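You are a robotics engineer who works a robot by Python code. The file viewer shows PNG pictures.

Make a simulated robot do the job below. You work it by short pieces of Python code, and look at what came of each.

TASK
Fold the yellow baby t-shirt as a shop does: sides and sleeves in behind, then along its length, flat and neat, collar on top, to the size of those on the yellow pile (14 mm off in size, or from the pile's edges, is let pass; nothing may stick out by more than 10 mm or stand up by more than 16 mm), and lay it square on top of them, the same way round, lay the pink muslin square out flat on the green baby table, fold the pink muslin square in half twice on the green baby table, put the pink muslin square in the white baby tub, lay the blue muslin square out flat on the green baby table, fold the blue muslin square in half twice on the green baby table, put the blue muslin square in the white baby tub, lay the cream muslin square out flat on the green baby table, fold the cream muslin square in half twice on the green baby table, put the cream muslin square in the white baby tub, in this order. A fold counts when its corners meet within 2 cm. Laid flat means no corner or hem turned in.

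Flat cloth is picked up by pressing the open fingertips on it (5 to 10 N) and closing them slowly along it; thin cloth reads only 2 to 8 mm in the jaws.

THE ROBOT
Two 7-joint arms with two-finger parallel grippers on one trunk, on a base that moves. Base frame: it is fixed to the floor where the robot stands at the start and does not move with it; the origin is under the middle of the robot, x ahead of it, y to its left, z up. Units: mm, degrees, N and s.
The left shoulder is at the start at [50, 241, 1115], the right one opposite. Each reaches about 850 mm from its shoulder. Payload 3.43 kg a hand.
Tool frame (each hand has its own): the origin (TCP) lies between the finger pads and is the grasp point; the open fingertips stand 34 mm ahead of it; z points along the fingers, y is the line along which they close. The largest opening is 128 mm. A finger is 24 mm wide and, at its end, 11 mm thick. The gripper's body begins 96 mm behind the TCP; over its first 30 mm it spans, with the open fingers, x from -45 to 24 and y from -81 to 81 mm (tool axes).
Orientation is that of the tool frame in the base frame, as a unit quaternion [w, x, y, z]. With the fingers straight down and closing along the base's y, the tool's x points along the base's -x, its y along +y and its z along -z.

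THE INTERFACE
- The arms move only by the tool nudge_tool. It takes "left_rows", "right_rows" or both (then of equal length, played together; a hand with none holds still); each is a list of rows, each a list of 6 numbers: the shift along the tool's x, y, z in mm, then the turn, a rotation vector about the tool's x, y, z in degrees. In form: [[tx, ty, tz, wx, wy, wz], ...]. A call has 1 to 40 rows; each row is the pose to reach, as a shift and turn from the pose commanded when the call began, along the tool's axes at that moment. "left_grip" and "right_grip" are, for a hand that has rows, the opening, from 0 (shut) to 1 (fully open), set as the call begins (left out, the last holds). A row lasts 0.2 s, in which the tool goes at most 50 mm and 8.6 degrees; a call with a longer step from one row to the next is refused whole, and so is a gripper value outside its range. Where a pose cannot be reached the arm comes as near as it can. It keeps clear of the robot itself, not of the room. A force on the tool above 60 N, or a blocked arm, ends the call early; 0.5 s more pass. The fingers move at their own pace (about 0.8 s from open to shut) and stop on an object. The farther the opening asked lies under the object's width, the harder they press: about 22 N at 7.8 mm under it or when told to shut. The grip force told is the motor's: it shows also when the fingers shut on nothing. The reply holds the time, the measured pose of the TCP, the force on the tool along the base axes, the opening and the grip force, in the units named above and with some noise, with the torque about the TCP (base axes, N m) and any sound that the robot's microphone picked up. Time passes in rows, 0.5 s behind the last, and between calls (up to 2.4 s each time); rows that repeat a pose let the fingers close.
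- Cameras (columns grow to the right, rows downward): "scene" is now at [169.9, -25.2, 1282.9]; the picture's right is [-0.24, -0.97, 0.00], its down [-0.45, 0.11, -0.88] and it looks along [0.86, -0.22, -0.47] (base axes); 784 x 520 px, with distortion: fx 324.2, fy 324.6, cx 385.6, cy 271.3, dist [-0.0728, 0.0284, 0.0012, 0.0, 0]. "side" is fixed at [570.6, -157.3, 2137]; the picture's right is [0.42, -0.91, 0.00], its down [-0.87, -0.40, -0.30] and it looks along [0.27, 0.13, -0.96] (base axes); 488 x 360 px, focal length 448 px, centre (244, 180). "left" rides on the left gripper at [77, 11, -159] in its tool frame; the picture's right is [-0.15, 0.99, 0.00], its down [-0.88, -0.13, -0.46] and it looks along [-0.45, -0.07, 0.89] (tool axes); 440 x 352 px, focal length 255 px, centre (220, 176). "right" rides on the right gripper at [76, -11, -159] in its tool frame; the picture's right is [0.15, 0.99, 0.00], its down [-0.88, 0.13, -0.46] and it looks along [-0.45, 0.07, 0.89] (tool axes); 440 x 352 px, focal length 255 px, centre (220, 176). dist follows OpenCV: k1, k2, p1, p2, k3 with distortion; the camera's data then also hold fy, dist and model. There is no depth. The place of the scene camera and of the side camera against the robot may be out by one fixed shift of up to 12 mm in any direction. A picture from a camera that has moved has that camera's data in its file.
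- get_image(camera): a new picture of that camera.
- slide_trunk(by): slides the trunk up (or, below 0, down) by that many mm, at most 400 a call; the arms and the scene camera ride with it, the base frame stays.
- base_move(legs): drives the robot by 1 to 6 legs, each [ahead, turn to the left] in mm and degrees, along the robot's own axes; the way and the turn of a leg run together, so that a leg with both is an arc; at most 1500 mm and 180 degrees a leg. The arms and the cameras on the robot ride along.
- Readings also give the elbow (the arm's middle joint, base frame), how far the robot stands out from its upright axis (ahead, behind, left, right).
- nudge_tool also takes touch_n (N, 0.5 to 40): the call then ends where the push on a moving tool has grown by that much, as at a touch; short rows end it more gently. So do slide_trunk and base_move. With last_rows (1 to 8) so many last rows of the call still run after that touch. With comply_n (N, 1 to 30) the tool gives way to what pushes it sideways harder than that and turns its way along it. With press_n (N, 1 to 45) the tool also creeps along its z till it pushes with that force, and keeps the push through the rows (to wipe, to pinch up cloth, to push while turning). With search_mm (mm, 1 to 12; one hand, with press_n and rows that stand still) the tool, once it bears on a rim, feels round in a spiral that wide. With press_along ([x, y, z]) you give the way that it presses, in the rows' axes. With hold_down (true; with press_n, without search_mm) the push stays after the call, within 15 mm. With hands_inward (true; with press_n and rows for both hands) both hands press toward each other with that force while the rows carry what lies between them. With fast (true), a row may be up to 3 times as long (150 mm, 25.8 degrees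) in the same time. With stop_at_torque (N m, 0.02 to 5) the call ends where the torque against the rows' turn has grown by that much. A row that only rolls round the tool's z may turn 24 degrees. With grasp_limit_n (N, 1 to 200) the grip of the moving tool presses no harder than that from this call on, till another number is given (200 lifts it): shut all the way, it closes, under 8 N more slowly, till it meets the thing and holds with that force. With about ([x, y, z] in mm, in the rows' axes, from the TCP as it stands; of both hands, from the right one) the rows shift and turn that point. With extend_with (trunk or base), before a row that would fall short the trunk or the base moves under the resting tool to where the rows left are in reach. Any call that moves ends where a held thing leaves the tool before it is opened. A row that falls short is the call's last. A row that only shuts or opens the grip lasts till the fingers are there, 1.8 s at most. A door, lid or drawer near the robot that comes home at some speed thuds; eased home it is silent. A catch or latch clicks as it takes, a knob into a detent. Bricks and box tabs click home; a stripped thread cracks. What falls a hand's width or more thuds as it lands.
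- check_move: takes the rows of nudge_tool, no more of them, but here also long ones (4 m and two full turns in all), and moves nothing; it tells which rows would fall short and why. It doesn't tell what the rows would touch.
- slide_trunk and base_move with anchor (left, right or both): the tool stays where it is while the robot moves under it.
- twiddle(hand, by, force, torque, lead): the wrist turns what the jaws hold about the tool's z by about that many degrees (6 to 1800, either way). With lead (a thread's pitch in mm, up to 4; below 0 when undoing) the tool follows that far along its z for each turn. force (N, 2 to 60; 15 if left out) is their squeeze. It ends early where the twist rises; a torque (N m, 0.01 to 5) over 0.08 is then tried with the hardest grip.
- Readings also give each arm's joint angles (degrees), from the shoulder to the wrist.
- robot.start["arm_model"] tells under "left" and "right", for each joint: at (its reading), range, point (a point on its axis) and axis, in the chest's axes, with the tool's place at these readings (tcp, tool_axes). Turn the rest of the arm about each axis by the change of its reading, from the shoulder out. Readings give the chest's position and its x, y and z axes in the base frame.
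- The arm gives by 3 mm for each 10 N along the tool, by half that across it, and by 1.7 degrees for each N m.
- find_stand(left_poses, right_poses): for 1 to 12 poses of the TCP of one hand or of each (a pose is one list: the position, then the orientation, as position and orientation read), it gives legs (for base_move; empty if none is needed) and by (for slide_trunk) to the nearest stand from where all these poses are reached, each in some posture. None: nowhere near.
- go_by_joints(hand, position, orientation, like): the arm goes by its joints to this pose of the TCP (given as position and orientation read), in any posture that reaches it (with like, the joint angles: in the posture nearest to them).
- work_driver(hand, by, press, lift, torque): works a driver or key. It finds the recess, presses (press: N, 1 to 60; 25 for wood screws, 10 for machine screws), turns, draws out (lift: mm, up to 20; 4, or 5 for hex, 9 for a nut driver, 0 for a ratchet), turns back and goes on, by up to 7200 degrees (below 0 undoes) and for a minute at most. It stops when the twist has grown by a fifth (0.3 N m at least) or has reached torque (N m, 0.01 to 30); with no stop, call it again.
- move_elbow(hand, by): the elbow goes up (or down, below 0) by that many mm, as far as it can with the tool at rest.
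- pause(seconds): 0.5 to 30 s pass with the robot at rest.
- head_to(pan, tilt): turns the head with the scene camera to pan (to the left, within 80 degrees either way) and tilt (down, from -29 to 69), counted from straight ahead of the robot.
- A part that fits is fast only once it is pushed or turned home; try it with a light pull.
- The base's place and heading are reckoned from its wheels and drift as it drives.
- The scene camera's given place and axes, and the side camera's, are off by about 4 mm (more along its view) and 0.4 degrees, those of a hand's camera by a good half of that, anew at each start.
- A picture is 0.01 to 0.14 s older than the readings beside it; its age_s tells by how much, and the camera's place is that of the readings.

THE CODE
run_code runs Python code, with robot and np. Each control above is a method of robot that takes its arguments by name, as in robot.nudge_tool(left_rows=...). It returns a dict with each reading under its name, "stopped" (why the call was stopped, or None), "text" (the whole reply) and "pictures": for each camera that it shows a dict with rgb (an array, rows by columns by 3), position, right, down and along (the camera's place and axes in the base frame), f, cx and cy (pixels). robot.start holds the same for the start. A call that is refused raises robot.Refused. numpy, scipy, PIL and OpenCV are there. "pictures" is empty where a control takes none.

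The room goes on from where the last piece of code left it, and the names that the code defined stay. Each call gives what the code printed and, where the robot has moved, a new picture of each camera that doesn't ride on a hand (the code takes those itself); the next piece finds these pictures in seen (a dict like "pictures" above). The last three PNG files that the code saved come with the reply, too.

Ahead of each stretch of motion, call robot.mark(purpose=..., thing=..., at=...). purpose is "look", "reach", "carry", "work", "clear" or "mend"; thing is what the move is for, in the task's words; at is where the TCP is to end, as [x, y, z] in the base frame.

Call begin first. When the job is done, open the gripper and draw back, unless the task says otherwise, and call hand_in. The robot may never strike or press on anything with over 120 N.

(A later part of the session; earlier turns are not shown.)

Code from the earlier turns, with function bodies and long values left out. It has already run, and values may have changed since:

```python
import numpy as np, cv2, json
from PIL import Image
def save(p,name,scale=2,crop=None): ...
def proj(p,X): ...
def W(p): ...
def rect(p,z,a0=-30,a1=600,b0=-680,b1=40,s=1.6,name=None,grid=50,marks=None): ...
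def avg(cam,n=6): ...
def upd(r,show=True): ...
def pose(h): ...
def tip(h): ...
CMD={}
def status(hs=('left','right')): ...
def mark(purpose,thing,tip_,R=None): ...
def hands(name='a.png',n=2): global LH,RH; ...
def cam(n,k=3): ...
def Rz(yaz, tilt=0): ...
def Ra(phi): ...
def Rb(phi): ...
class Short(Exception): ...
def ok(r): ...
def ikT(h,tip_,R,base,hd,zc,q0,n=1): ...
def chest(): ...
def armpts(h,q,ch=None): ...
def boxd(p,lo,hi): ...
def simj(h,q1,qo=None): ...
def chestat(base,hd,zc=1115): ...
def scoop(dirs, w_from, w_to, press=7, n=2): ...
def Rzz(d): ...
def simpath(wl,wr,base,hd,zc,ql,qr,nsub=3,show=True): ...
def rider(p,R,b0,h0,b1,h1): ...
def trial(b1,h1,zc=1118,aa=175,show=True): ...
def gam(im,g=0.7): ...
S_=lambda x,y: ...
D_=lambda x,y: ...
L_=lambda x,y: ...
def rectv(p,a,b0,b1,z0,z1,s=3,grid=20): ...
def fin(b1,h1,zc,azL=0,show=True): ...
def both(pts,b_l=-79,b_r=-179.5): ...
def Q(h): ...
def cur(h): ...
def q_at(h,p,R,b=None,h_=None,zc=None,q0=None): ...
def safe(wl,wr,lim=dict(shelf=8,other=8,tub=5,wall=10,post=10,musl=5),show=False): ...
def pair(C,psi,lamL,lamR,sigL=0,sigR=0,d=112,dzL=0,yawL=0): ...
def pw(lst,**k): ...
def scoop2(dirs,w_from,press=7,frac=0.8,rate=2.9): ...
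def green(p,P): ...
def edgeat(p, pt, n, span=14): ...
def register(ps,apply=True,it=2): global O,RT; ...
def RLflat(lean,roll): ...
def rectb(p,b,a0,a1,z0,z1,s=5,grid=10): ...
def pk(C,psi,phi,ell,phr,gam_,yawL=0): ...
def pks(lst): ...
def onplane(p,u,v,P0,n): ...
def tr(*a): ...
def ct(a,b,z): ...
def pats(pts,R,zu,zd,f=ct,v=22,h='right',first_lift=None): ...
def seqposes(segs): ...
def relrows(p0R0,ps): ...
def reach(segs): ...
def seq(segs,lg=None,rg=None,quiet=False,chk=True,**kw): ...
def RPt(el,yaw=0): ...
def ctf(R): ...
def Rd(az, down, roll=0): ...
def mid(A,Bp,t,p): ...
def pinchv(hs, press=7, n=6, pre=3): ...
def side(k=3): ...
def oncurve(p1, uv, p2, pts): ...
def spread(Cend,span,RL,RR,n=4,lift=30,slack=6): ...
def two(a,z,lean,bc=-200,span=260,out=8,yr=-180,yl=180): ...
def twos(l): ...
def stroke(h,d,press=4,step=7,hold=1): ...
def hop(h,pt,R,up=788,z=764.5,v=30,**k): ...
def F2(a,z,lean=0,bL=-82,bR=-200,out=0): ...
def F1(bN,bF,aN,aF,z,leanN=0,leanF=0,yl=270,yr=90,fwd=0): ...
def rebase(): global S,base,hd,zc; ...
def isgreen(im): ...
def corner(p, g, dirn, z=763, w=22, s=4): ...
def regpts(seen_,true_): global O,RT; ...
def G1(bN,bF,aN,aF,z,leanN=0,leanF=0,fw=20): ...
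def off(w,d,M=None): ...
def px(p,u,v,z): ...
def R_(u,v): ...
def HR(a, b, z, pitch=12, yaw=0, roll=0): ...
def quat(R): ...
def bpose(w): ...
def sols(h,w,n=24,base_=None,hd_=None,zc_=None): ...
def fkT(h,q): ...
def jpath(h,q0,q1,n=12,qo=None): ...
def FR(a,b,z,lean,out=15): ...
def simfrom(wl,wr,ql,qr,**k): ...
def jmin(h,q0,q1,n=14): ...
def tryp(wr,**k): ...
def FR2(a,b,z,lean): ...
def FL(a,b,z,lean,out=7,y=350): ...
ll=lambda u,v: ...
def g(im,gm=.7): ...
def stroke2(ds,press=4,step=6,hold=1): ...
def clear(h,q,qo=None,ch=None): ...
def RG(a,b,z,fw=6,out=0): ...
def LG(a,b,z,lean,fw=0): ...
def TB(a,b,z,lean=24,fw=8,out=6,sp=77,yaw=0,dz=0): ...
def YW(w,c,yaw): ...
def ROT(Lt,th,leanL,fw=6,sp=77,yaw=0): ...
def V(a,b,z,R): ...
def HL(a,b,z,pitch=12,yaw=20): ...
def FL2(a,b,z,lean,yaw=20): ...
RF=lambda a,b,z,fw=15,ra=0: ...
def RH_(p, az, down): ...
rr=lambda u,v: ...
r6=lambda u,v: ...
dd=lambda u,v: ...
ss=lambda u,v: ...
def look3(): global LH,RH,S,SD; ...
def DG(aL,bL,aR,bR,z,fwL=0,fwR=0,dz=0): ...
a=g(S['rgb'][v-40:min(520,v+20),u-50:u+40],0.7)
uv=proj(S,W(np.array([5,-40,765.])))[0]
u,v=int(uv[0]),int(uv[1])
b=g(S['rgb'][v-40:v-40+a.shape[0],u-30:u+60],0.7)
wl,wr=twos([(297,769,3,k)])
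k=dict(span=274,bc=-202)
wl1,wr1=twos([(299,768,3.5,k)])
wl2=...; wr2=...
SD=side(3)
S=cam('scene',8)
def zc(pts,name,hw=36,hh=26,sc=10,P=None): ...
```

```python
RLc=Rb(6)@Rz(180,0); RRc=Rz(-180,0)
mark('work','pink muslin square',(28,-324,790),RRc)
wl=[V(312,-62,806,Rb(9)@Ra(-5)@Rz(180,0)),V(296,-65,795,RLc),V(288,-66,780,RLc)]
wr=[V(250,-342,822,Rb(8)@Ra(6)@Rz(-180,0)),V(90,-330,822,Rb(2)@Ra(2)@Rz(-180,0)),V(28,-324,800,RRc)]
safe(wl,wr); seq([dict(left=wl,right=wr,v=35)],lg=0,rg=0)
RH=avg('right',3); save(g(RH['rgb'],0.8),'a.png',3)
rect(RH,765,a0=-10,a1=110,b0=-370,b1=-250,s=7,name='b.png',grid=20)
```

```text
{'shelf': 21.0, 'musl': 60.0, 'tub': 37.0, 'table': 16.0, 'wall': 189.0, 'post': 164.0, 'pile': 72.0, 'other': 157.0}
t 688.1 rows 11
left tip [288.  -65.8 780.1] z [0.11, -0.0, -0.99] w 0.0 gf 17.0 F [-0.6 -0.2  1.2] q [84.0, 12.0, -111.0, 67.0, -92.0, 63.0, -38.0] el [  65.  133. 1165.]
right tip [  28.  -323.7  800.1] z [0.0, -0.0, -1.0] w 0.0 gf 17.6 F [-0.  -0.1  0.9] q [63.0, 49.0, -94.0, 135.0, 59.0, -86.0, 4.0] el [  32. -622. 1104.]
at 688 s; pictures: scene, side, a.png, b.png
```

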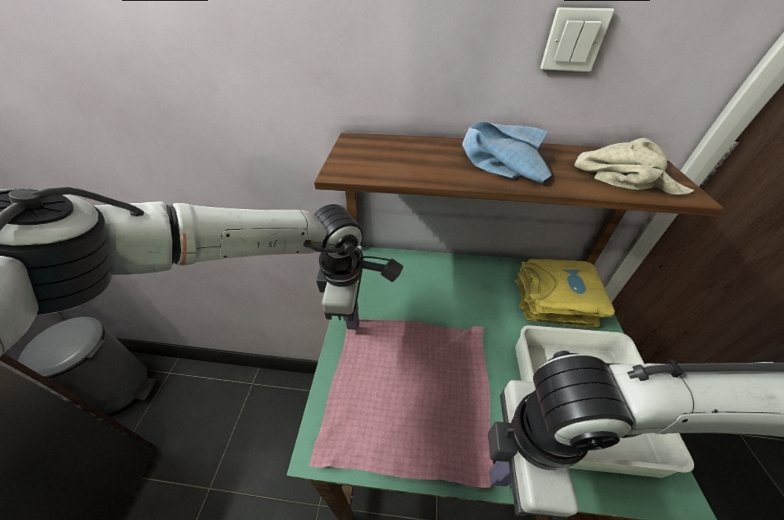

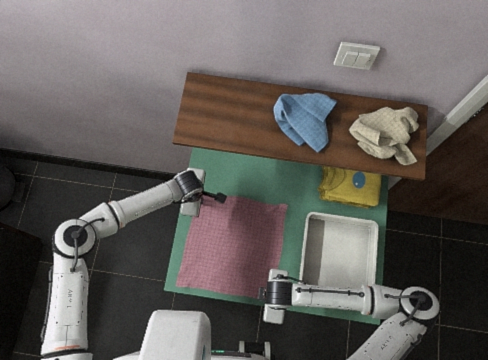

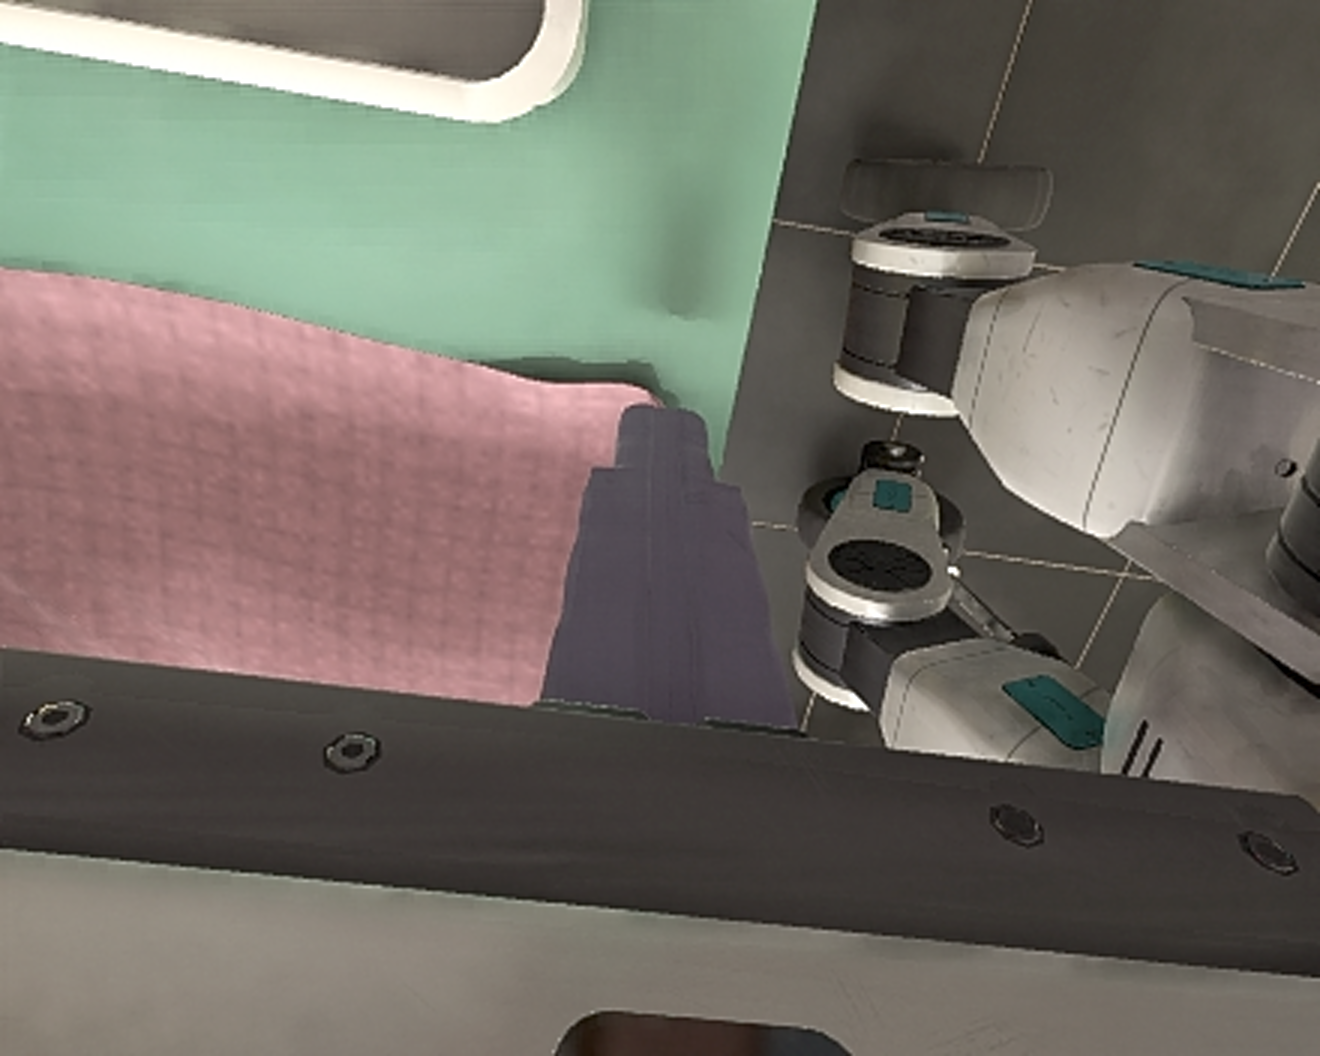

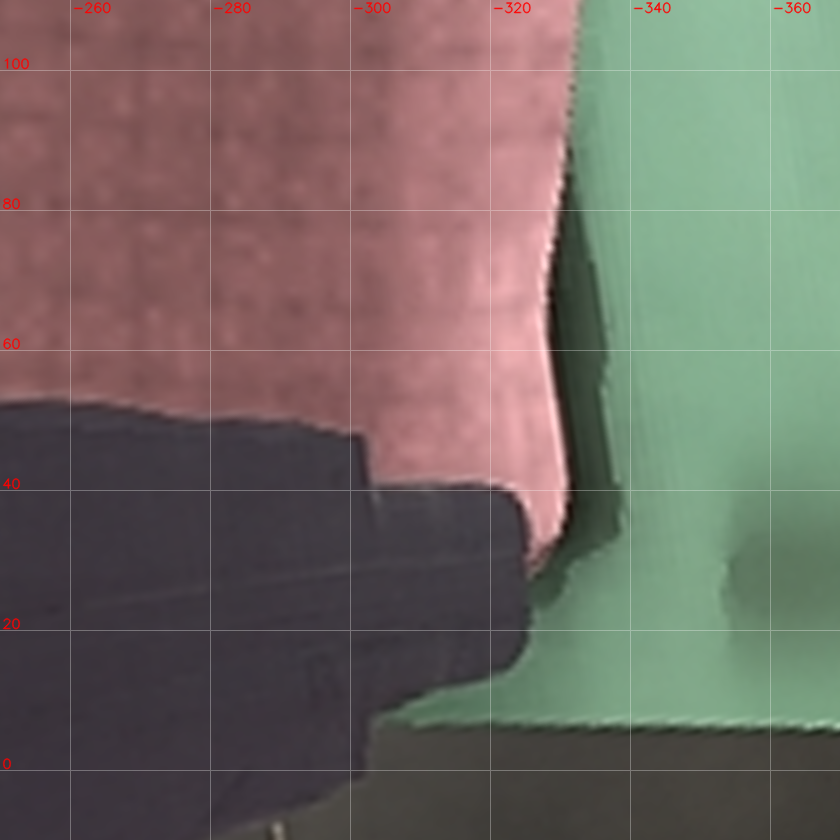

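```python
wl=[V(292,-66,769,RLc),V(310,-66,765.5,RLc)]
wr=[V(24,-328,776,RRc),V(29,-323,764.5,RRc)]
safe(wl,wr); seq([dict(left=wl,right=wr,v=14)],quiet=True)
def prow(h,pts):
    p,R=pose(h); return [[float(x) for x in R.T@np.array([d[0],d[1],0.])]+[0,0,0] for d in pts]
pr=[(0,0),(1,1),(4,4),(8,8),(12,12),(13,13),(9,9),(4,4),(-1,-1),(-4,-4),(-4,-4)]
pl=[(0,0)]*5+[(1,0),(2,0),(3,0),(3,0),(3,0),(3,0)]
r=upd(robot.nudge_tool(left_rows=prow('left',pl),right_rows=prow('right',pr),press_n=4)); CMD['left']=CMD['right']=None; status()
pl_,pr_=tip('left'),tip('right')
mark('clear','pink muslin square',(70,-335,830),RRc)
wl=[V(pl_[0],pl_[1],785,RLc),V(265,-50,825,Rb(5)@Rz(195,0))]
wr=[V(pr_[0],pr_[1],785,RRc),V(62,-322,830,Rz(-170,0))]
safe(wl,wr); seq([dict(left=wl,right=wr,v=30)],quiet=True)
S=cam('scene',5); RH=avg('right',2)
zc([(305,-70),(310,-320),(35,-60),(35,-315)],'a.png')
rect(RH,765,a0=-10,a1=110,b0=-370,b1=-250,s=7,name='b.png',grid=20)
```

```text
{'shelf': 20.0, 'musl': 134.0, 'tub': 53.0, 'table': 1.0, 'wall': 192.0, 'post': 167.0, 'pile': 263.0, 'other': 192.0}
left tip [313.2 -65.3 762.3] z [0.11, -0.0, -0.99] w 0.0 gf 16.5 F [-2.5 -0.5  3.5] q [80.0, 7.0, -110.0, 54.0, -90.0, 63.0, -46.0] el [  67.  108. 1146.]
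right tip [  26.4 -326.   761.2] z [0.01, 0.01, -1.0] w 0.0 gf 17.2 F [2.  1.5 3.5] q [58.0, 49.0, -97.0, 132.0, 52.0, -81.0, 3.0] el [  22. -623. 1087.]
{'shelf': 15.0, 'musl': 124.0, 'tub': 54.0, 'table': 0.0, 'wall': 189.0, 'post': 164.0, 'pile': 260.0, 'other': 178.0}
at 694 s; pictures: scene, side, a.png, b.png
```

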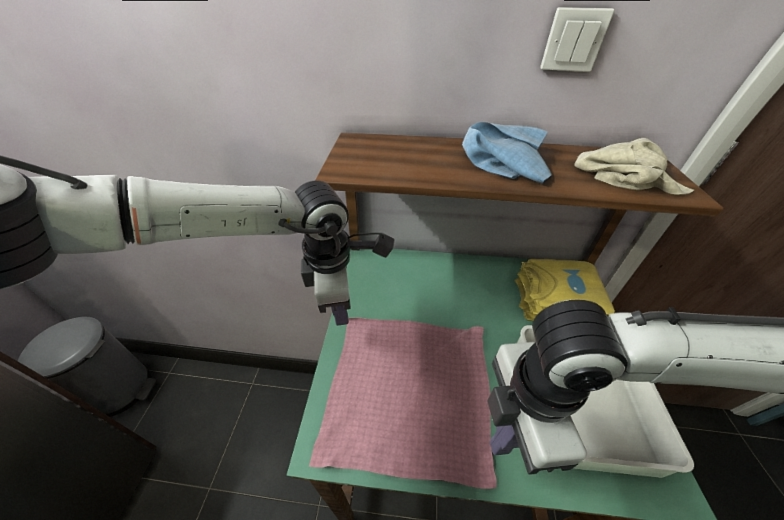

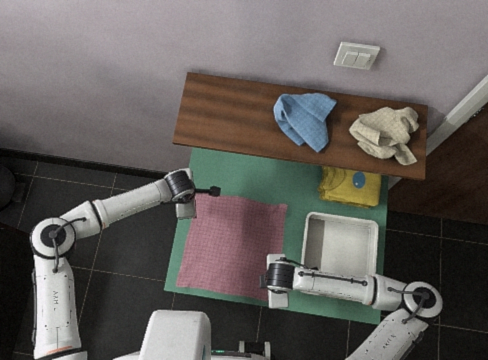

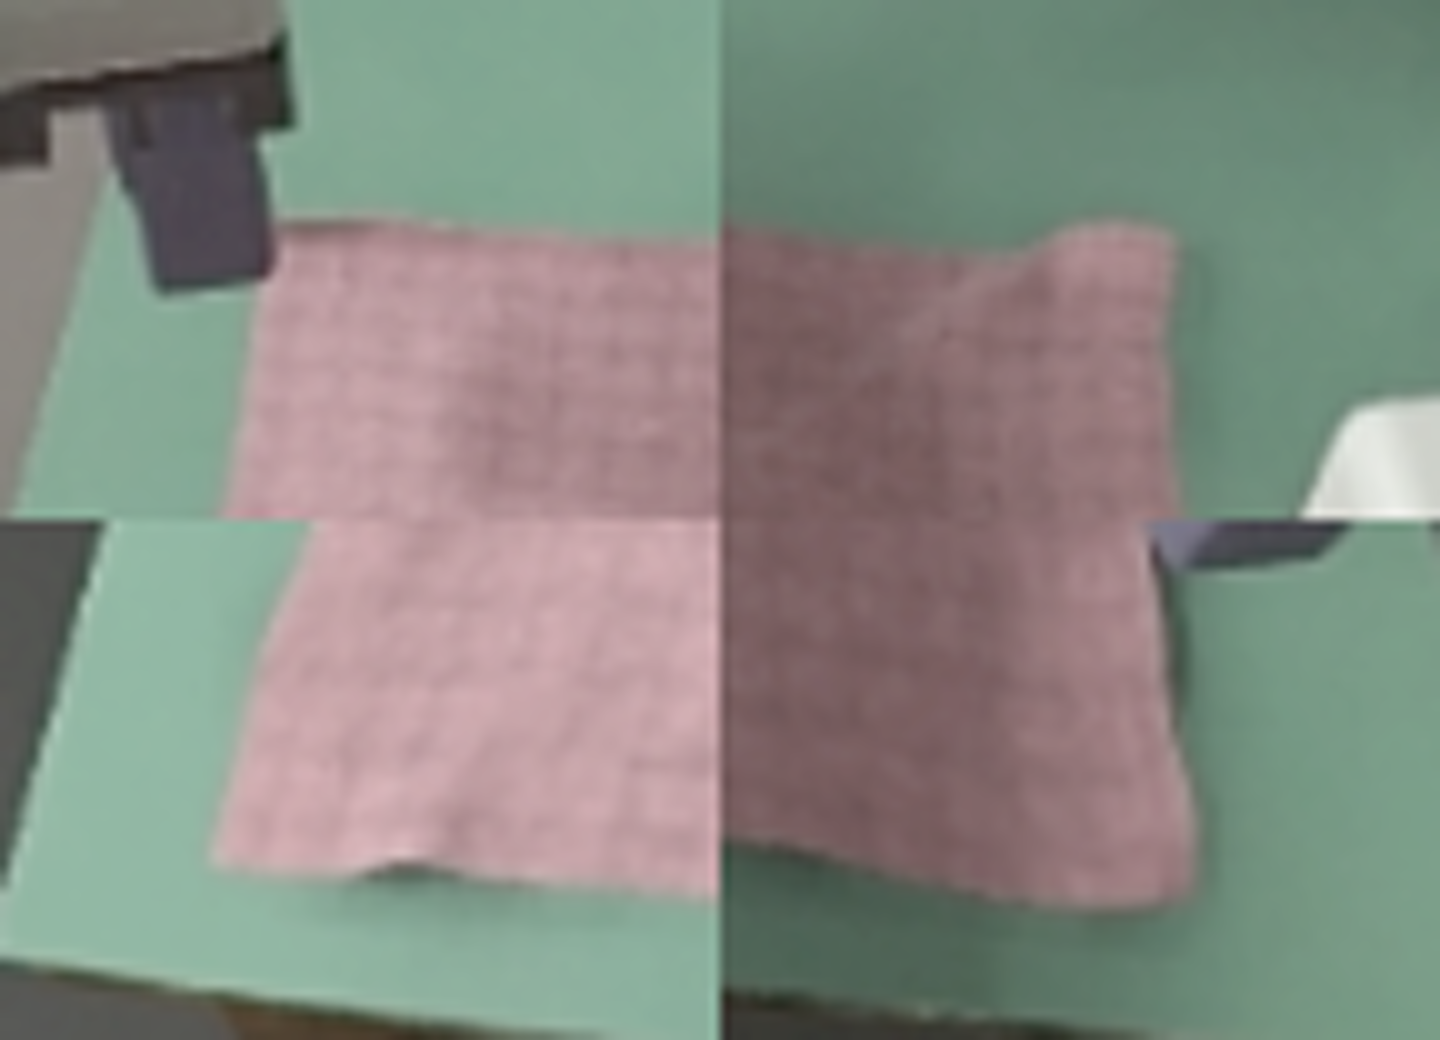

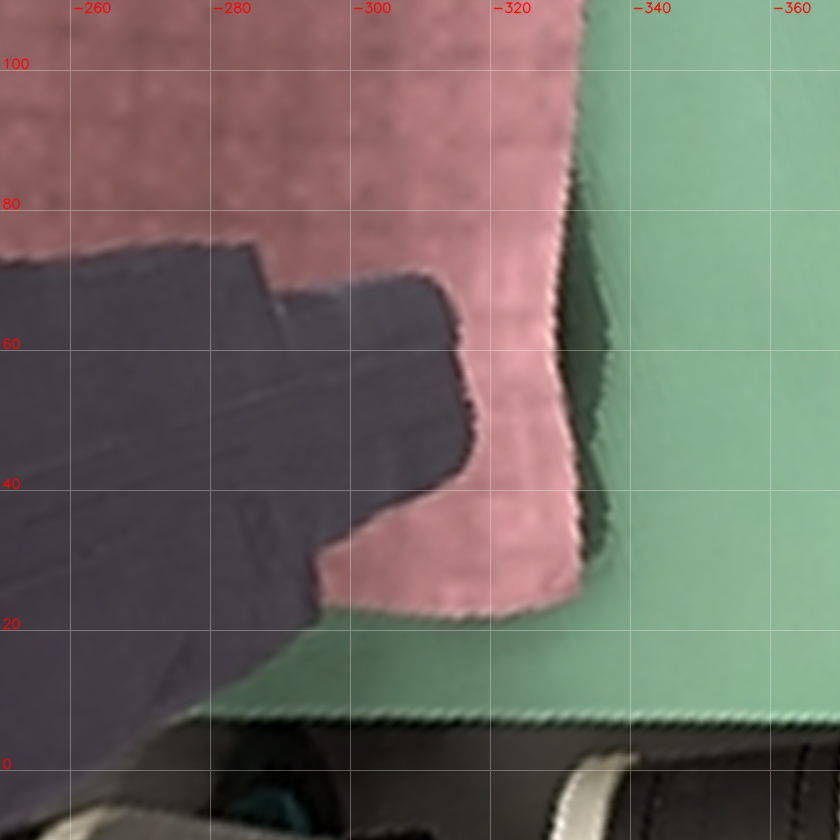

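```python
S=cam('scene',4); SD=side(3)
rect(S,765,a0=-10,a1=350,b0=-370,b1=-10,s=3,name='a.png',grid=20)
pN,pF=G1(-46,-56,35,305,812,0,0,20)
wl=[V(190,-30,845,Rb(2)@Rz(220,0)),V(90,-35,840,Rz(252,0)),pN]
wr=[V(150,-290,840,Rb(6)@Rz(-150,0)),V(260,-190,835,Rb(18)@Rz(-115,0)),pF]
path=[(-50,-60,35,305,782,0,0,22),(-78,-88,35,303,812,-4,0,27),(-128,-138,35,303,842,-8,0,29),(-186,-195,35,304,848,-14,0,30),(-254,-262,36,305,818,-20,0,28),(-303,-310,36,307,781,-22,0,23)]
gl=[G1(*x) for x in path]
dn=G1(-46,-56,35,305,765,0,0,20)
safe(wl+[dn[0]]+[x[0] for x in gl],wr+[dn[1]]+[x[1] for x in gl],show=True)
print(reach([dict(left=wl+[dn[0]]+[x[0] for x in gl],right=wr+[dn[1]]+[x[1] for x in gl])]))
```

```text
0 0.0 e 0.0 0.0 [ 82  19 -99  77 -99  74 -21] [ 76  48 -99 131  70 -82  -9] [45, 142, 55, 61, 230, 205, 259, 176]
0 1.0 e 0.0 0.0 [  86   29 -101   97  -97   77   13] [ 80  41 -98 119  70 -80 -34] [81, 184, 82, 76, 284, 263, 215, 119]
1 1.0 e 0.0 0.0 [  85   35 -103  118 -101   78   60] [ 79  20 -97  95  60 -78 -70] [48, 99, 179, 67, 253, 279, 228, 39]
2 1.0 e 0.0 0.0 [  79   35 -105  126 -110   79   88] [  73   -8  -91   57   56  -76 -105] [27, 182, 246, 49, 217, 192, 330, 22]
3 1.0 e 0.0 0.0 [  70   35 -104  121 -118   78   86] [  67  -10  -89   50   49  -72 -107] [41, 189, 218, 2, 217, 192, 317, 21]
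4 1.0 e 0.0 0.0 [  72   34 -105  125 -119   79   89] [  68   -7  -90   56   49  -74 -104] [38, 185, 221, 19, 224, 199, 316, 19]
5 1.0 e 0.0 0.0 [  75   33 -104  131 -123   79   96] [ 72   1 -93  72  46 -78 -95] [46, 164, 228, 47, 241, 218, 303, 25]
6 1.0 e 0.0 0.0 [  80   26 -104  132 -121   77  104] [ 77  11 -96  87  48 -79 -91] [47, 122, 221, 75, 242, 228, 272, 28]
7 1.0 e 0.0 0.0 [  77   19 -102  129 -124   75  107] [ 77  21 -96  97  47 -78 -91] [50, 91, 178, 79, 241, 252, 216, 32]
8 1.0 e 0.0 0.0 [  68   13  -99  118 -129   71  103] [ 71  32 -92 100  43 -75 -98] [45, 86, 110, 47, 239, 291, 148, 44]
9 1.0 e 0.0 0.0 [  62    6  -98  105 -126   66   97] [  66   38  -89   96   47  -70 -107] [41, 82, 62, 11, 226, 311, 100, 54]
{'shelf': 27.0, 'musl': 82.0, 'tub': 55.0, 'table': 2.0, 'wall': 217.0, 'post': 192.0, 'pile': 100.0, 'other': 9.0}
(26, 'every row is in reach')
at 694 s; pictures: scene, side, a.png
```

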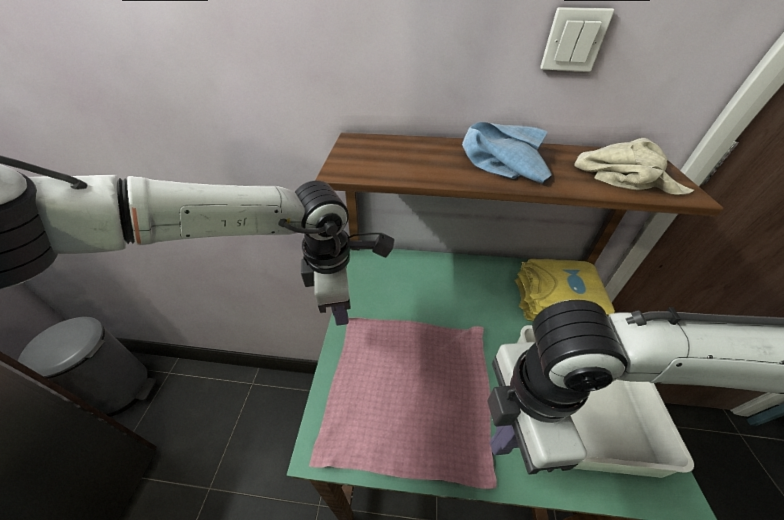

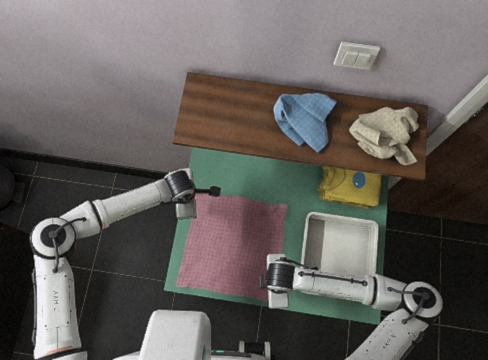

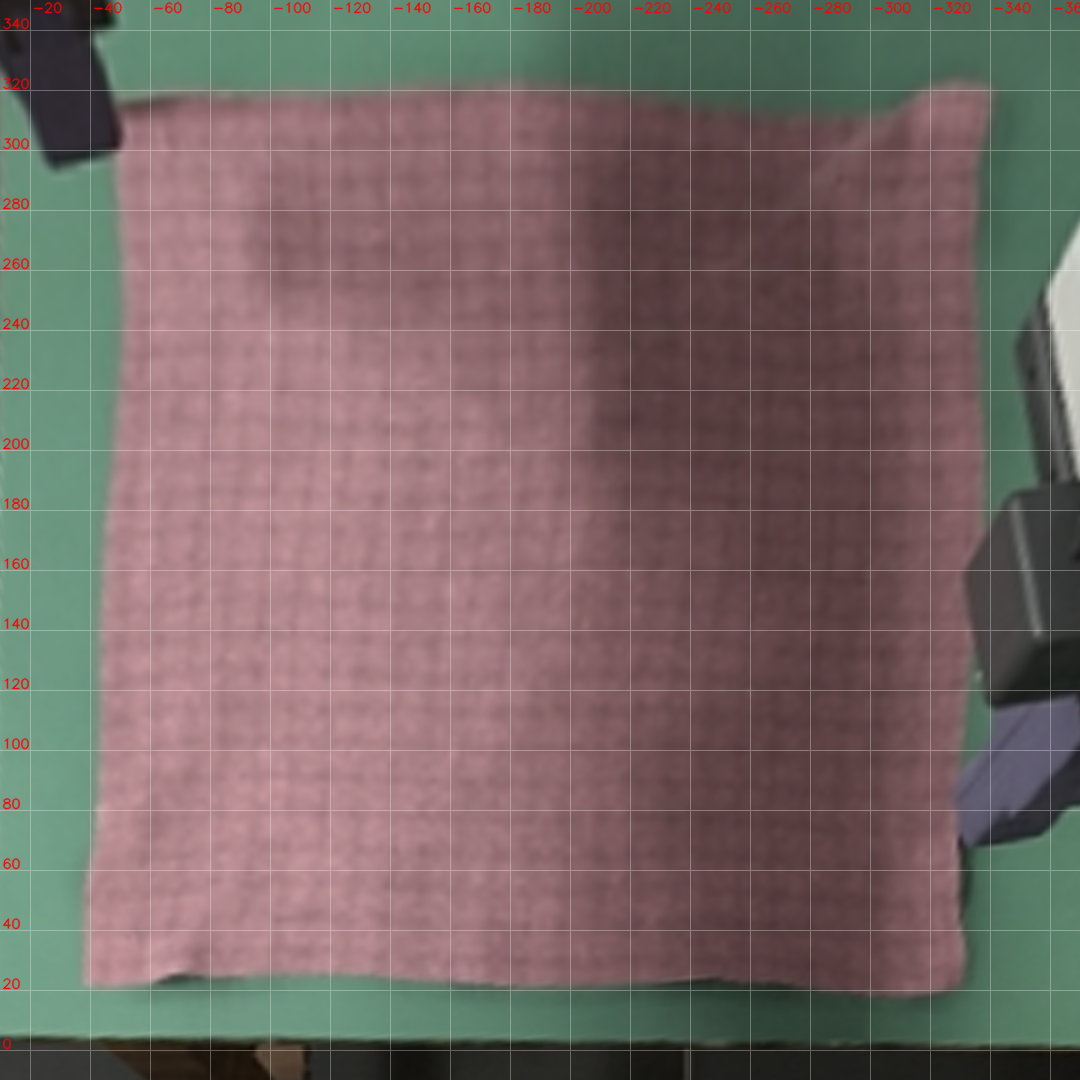

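```python
pN,pF=G1(-45,-55,35,304,806,0,0,20)
wl=[V(150,-30,845,Rz(228,0)),V(48,-40,828,Rz(262,0)),pN]
wr=[V(150,-290,840,Rb(6)@Rz(-150,0)),V(265,-180,832,Rb(18)@Rz(-113,0)),pF]
mark('reach','pink muslin square',pF[0],pF[1])
safe(wl,wr); seq([dict(left=wl,right=wr,v=35)],lg=26,rg=26)
LH=avg('left',2); RH=avg('right',2)
a=rect(LH,764,a0=-10,a1=90,b0=-100,b1=0,s=6,grid=20); b=rect(RH,764,a0=260,a1=360,b0=-110,b1=-10,s=6,grid=20)
Image.fromarray(np.hstack([a,b])).save('a.png')
```

```text
{'shelf': 28.0, 'musl': 103.0, 'tub': 55.0, 'table': 43.0, 'wall': 218.0, 'post': 193.0, 'pile': 215.0, 'other': 21.0}
t 697.6 rows 17
left tip [ 35.8 -44.9 805.8] z [0.0, 0.01, -1.0] w 26.0 gf 0.1 F [-0.6 -1.   1. ] q [87.0, 32.0, -116.0, 125.0, -108.0, 70.0, 91.0] el [  21.  233. 1186.]
right tip [303.7 -55.7 810.3] z [0.34, -0.0, -0.94] w 26.0 gf 0.2 F [ 0.1 -1.6 -1.3] q [76.0, -8.0, -98.0, 56.0, 62.0, -72.0, -103.0] el [ 102. -326. 1133.]
at 698 s; pictures: scene, side, a.png
```

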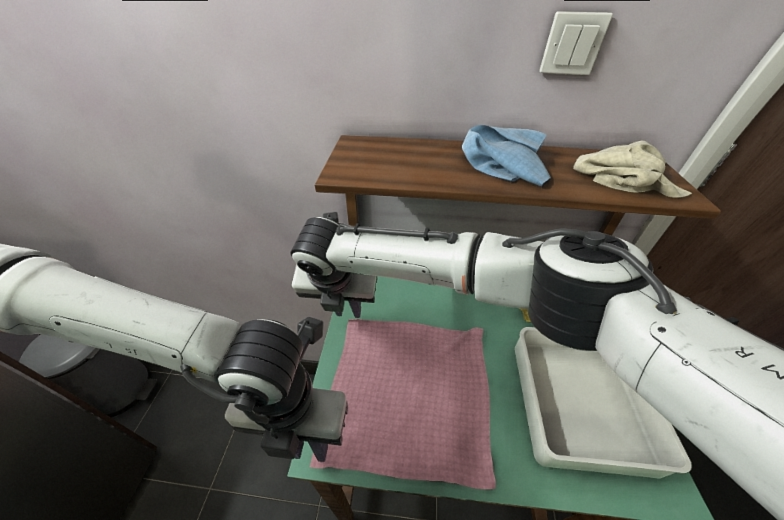

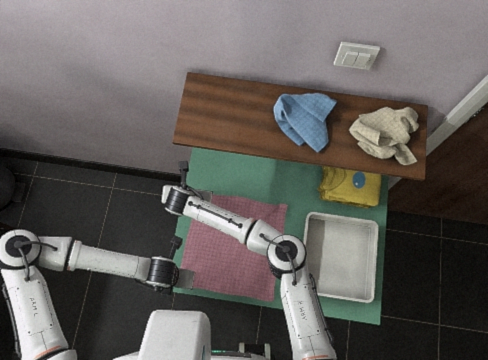

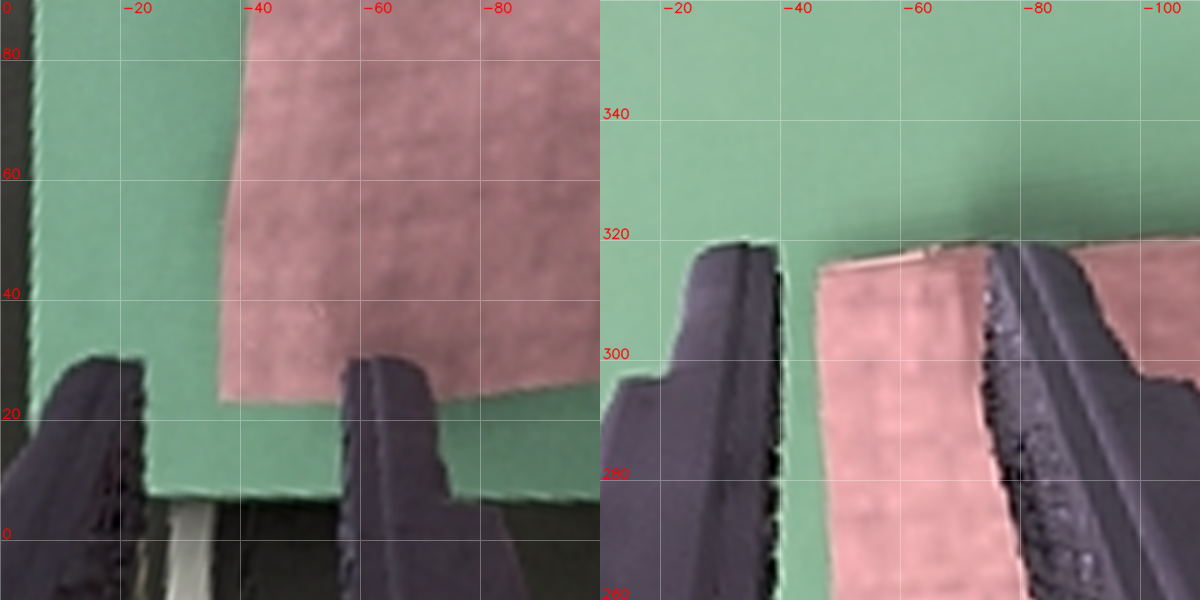

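```python
pN,pF=G1(-44,-54,36,306,765,0,0,20)
mark('reach','pink muslin square',pF[0],pF[1])
safe([pN],[pF]); seq([dict(left=[pN],right=[pF],v=20)],quiet=True)
pinchv(['left','right'])
hands('a.png',1)
```

```text
{'shelf': 28.0, 'musl': 184.0, 'tub': 221.0, 'table': 2.0, 'wall': 216.0, 'post': 191.0, 'pile': 319.0, 'other': 21.0}
pressed [([35.5, -43.4, 761.8], 1.2), ([307.6, -53.0, 764.8], 8.0)]
t 701.9
left tip [ 36.4 -43.6 761.2] z [0.0, 0.01, -1.0] w 0.0 gf 17.3 F [-0.1  2.2  8.1] q [81.0, 30.0, -118.0, 120.0, -115.0, 67.0, 90.0] el [  21.  228. 1158.]
right tip [308.7 -52.9 765.1] z [0.34, 0.0, -0.94] w 7.0 gf 22.5 F [-1.5 -2.1  5.9] q [70.0, -12.0, -99.0, 46.0, 59.0, -67.0, -106.0] el [  87. -309. 1107.]
at 702 s; pictures: scene, side, a.png
```

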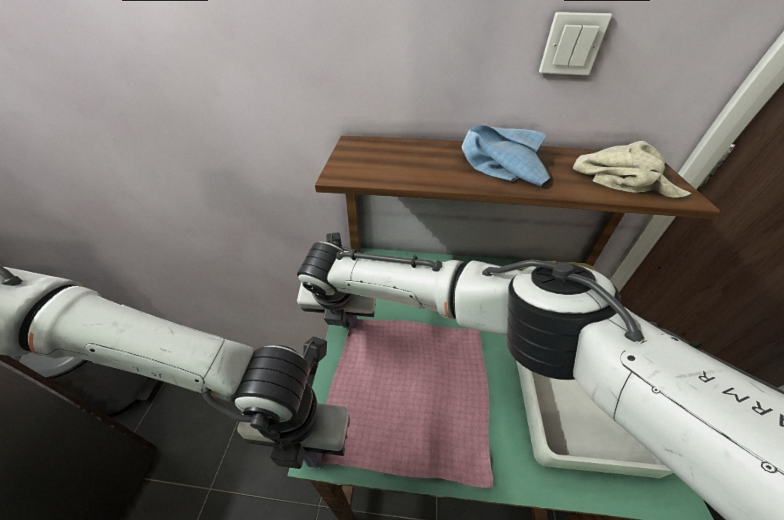

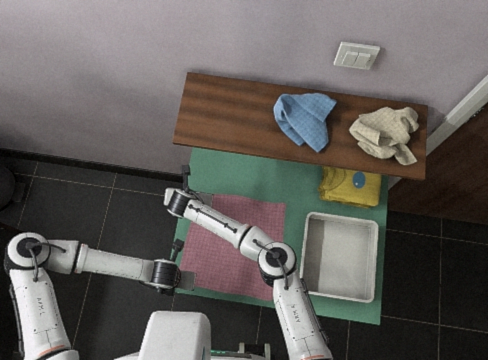

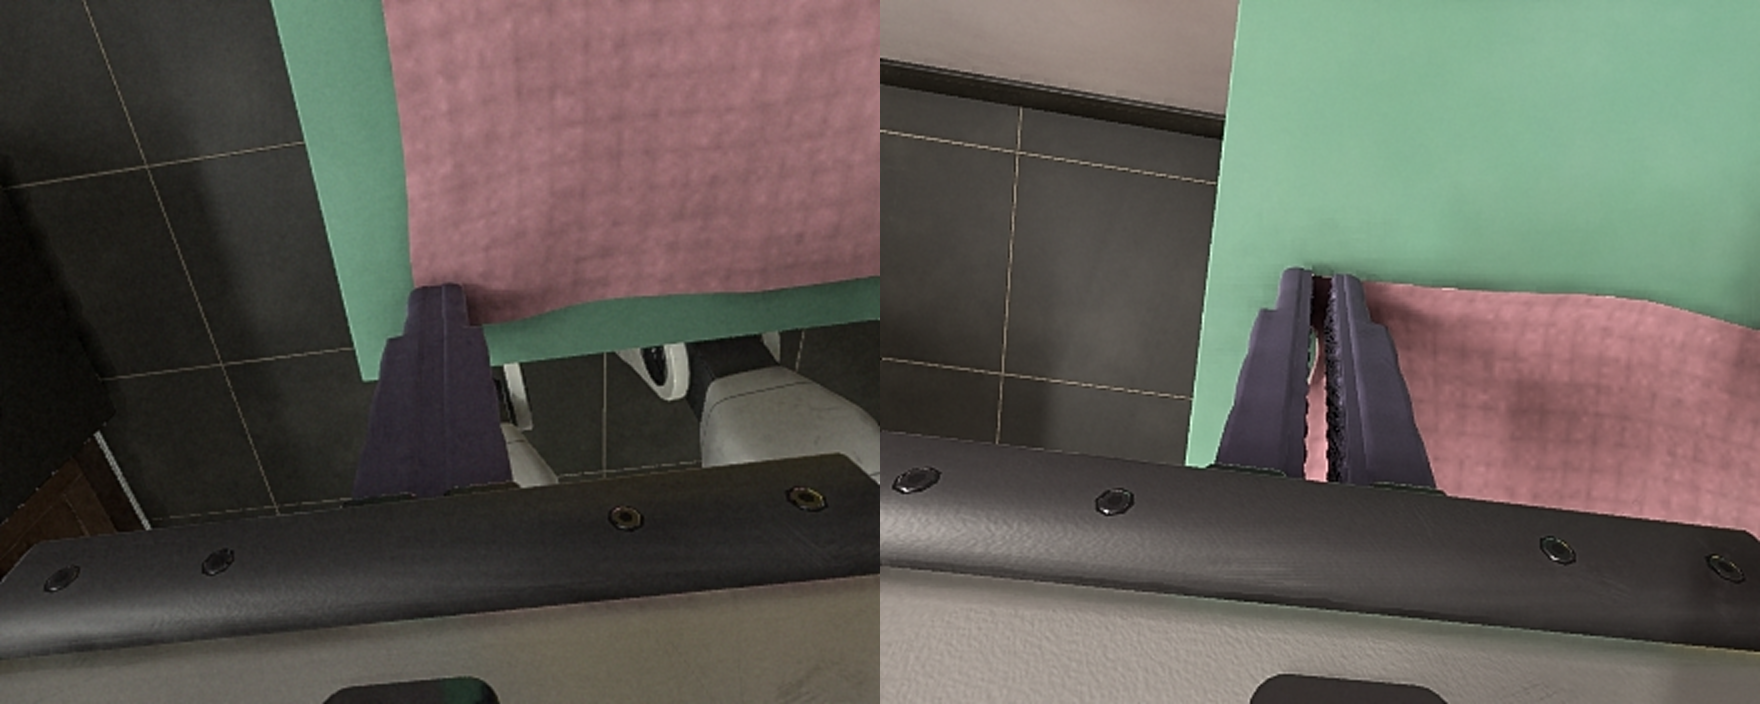

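```python
RN=Rz(270,0)
mark('mend','pink muslin square',(36,-44,762),RN)
seq([dict(left=[V(36,-44,772,RN)],v=5),dict(left=[V(36,-44,772,RN)],hold=0)],lg=27,quiet=True)
LH=avg('left',2); rect(LH,764,a0=-10,a1=90,b0=-100,b1=0,s=6,grid=20,name='a.png'); status()
```

```text
left tip [ 35.7 -44.2 771.8] z [-0.0, -0.0, -1.0] w 27.0 gf 0.1 F [-0.  -1.6  2.4] q [82.0, 31.0, -117.0, 121.0, -113.0, 67.0, 90.0] el [  20.  231. 1163.]
right tip [308.7 -52.9 765.1] z [0.34, 0.0, -0.94] w 7.0 gf 21.9 F [-1.4 -2.2  6. ] q [70.0, -12.0, -99.0, 46.0, 59.0, -67.0, -106.0] el [  87. -309. 1107.]
at 704 s; pictures: scene, side, a.png
```

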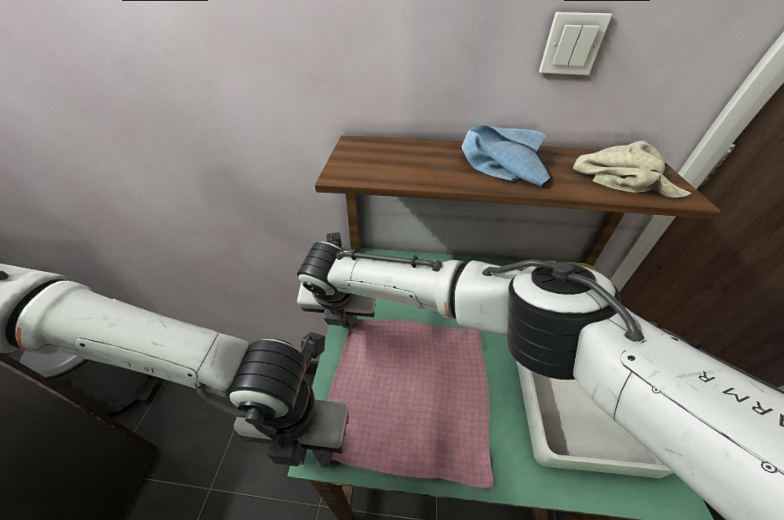

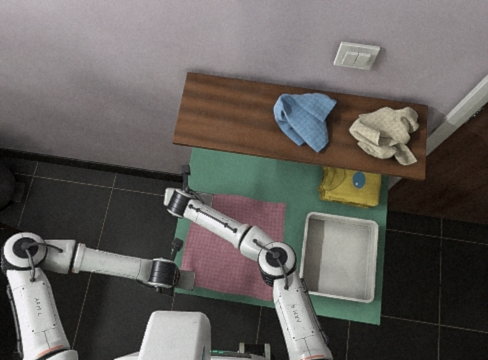

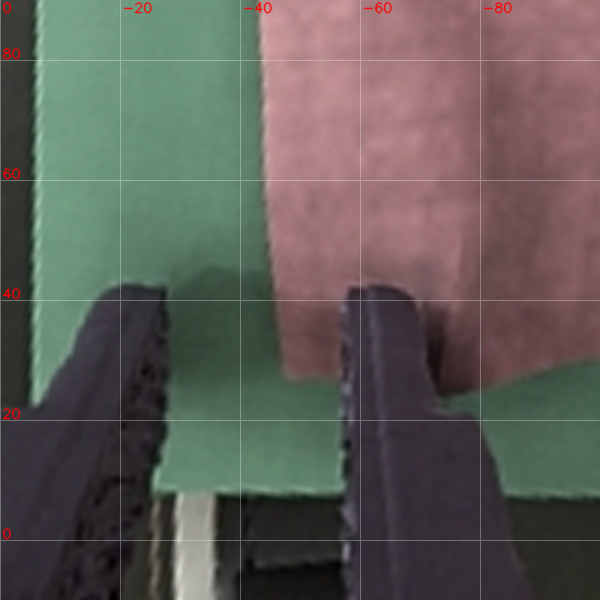

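```python
seq([dict(left=[V(38,-52,762.3,RN)],v=8)],quiet=True)
pinchv(['left'],press=8,pre=4)
LH=avg('left',2); save(g(LH['rgb'],0.8),'a.png',2)
```

```text
pressed [([38.3, -52.0, 761.3], 3.8)]
t 708.0
left tip [ 37.9 -52.6 761.2] z [0.0, -0.01, -1.0] w 0.0 gf 17.7 F [ 0.6 -0.3  8.4] q [80.0, 30.0, -117.0, 119.0, -115.0, 67.0, 91.0] el [  23.  223. 1154.]
at 708 s; pictures: scene, side, a.png
```

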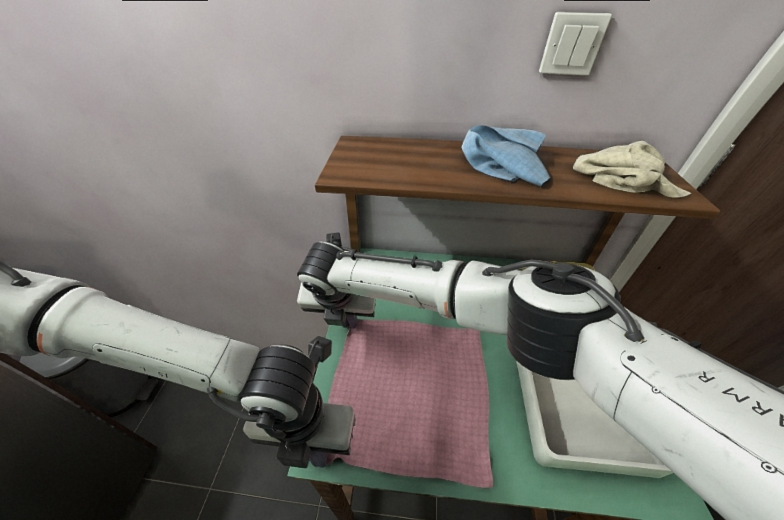

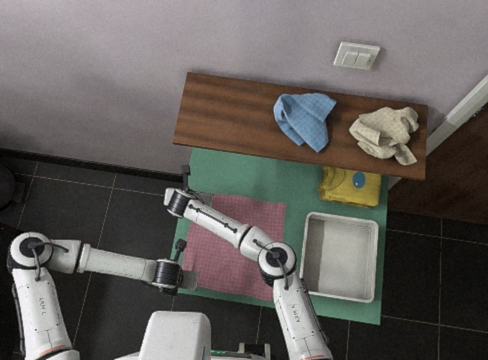

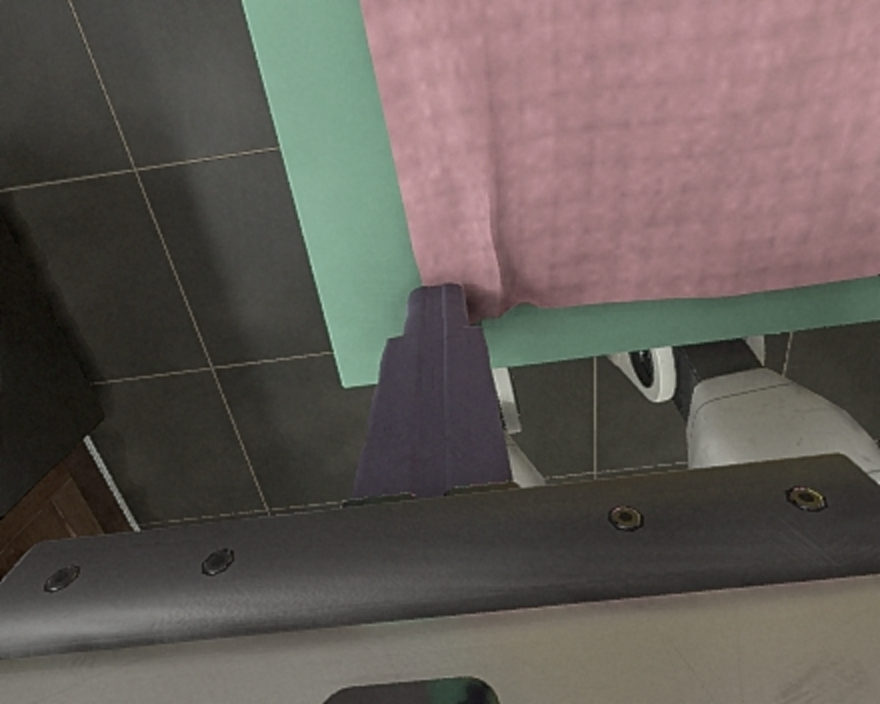

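```python
S=cam('scene',6); LH=avg('left',4)
zc([(40,-60)],'a.png',hw=50,hh=36,sc=10)
rect(LH,763,a0=0,a1=130,b0=-130,b1=-10,s=7,grid=10,name='b.png')
```

```text
at 708 s; pictures: a.png, b.png
```

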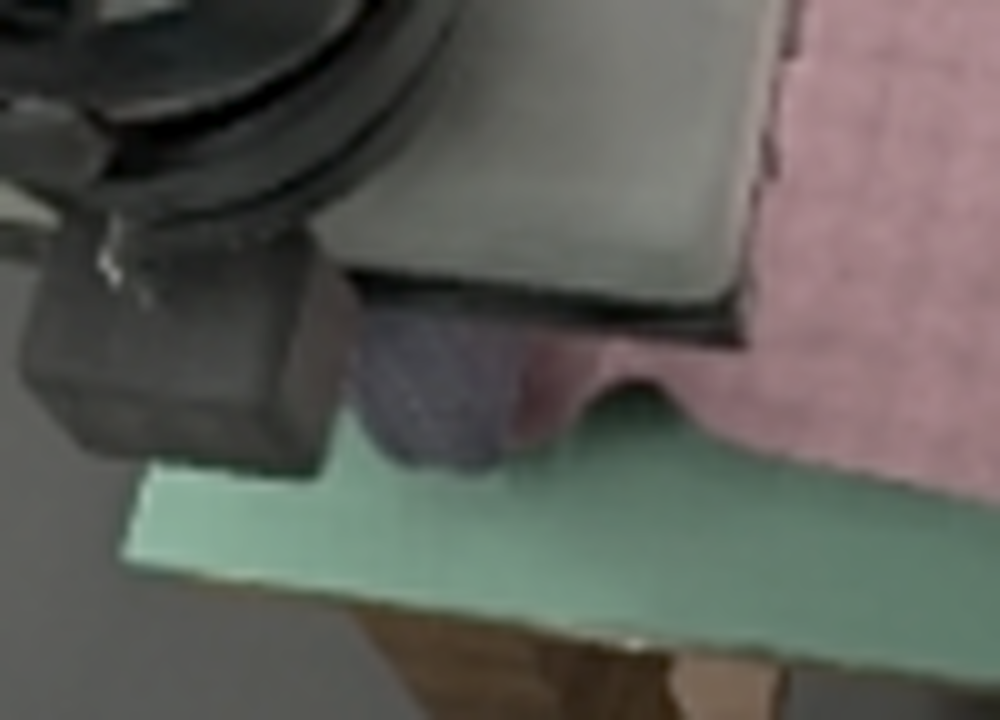

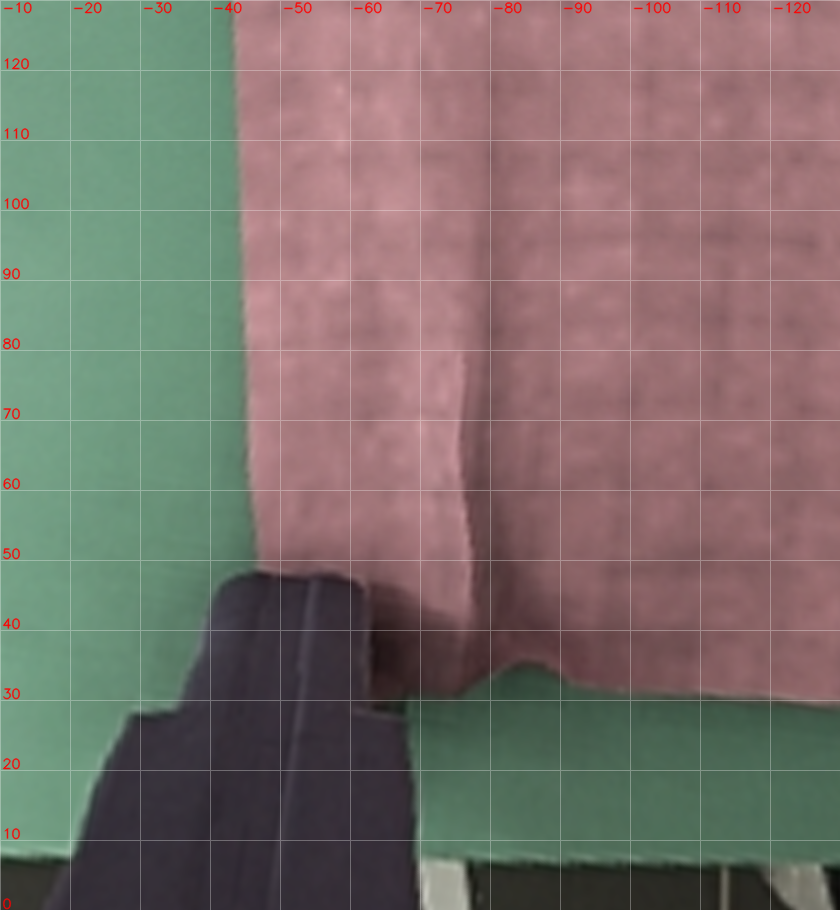

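```python
seq([dict(left=[V(38,-52.5,769,RN)],v=6)],quiet=True)
seq([dict(left=[V(40,-55,779,RN)],v=5),dict(left=[V(41,-55,762,RN)],v=7)],lg=33,quiet=True)
pinchv(['left'],press=9,pre=4)
LH=avg('left',2); save(g(LH['rgb'],0.8),'a.png',2)
```

```text
pressed [([41.0, -54.4, 761.2], 8.5)]
t 718.7
left tip [ 41.3 -56.5 761.2] z [-0.0, -0.0, -1.0] w 4.4 gf 2.6 F [-0.3 -2.7  8.7] q [80.0, 29.0, -116.0, 118.0, -114.0, 68.0, 90.0] el [  25.  220. 1152.]
at 719 s; pictures: scene, side, a.png
```

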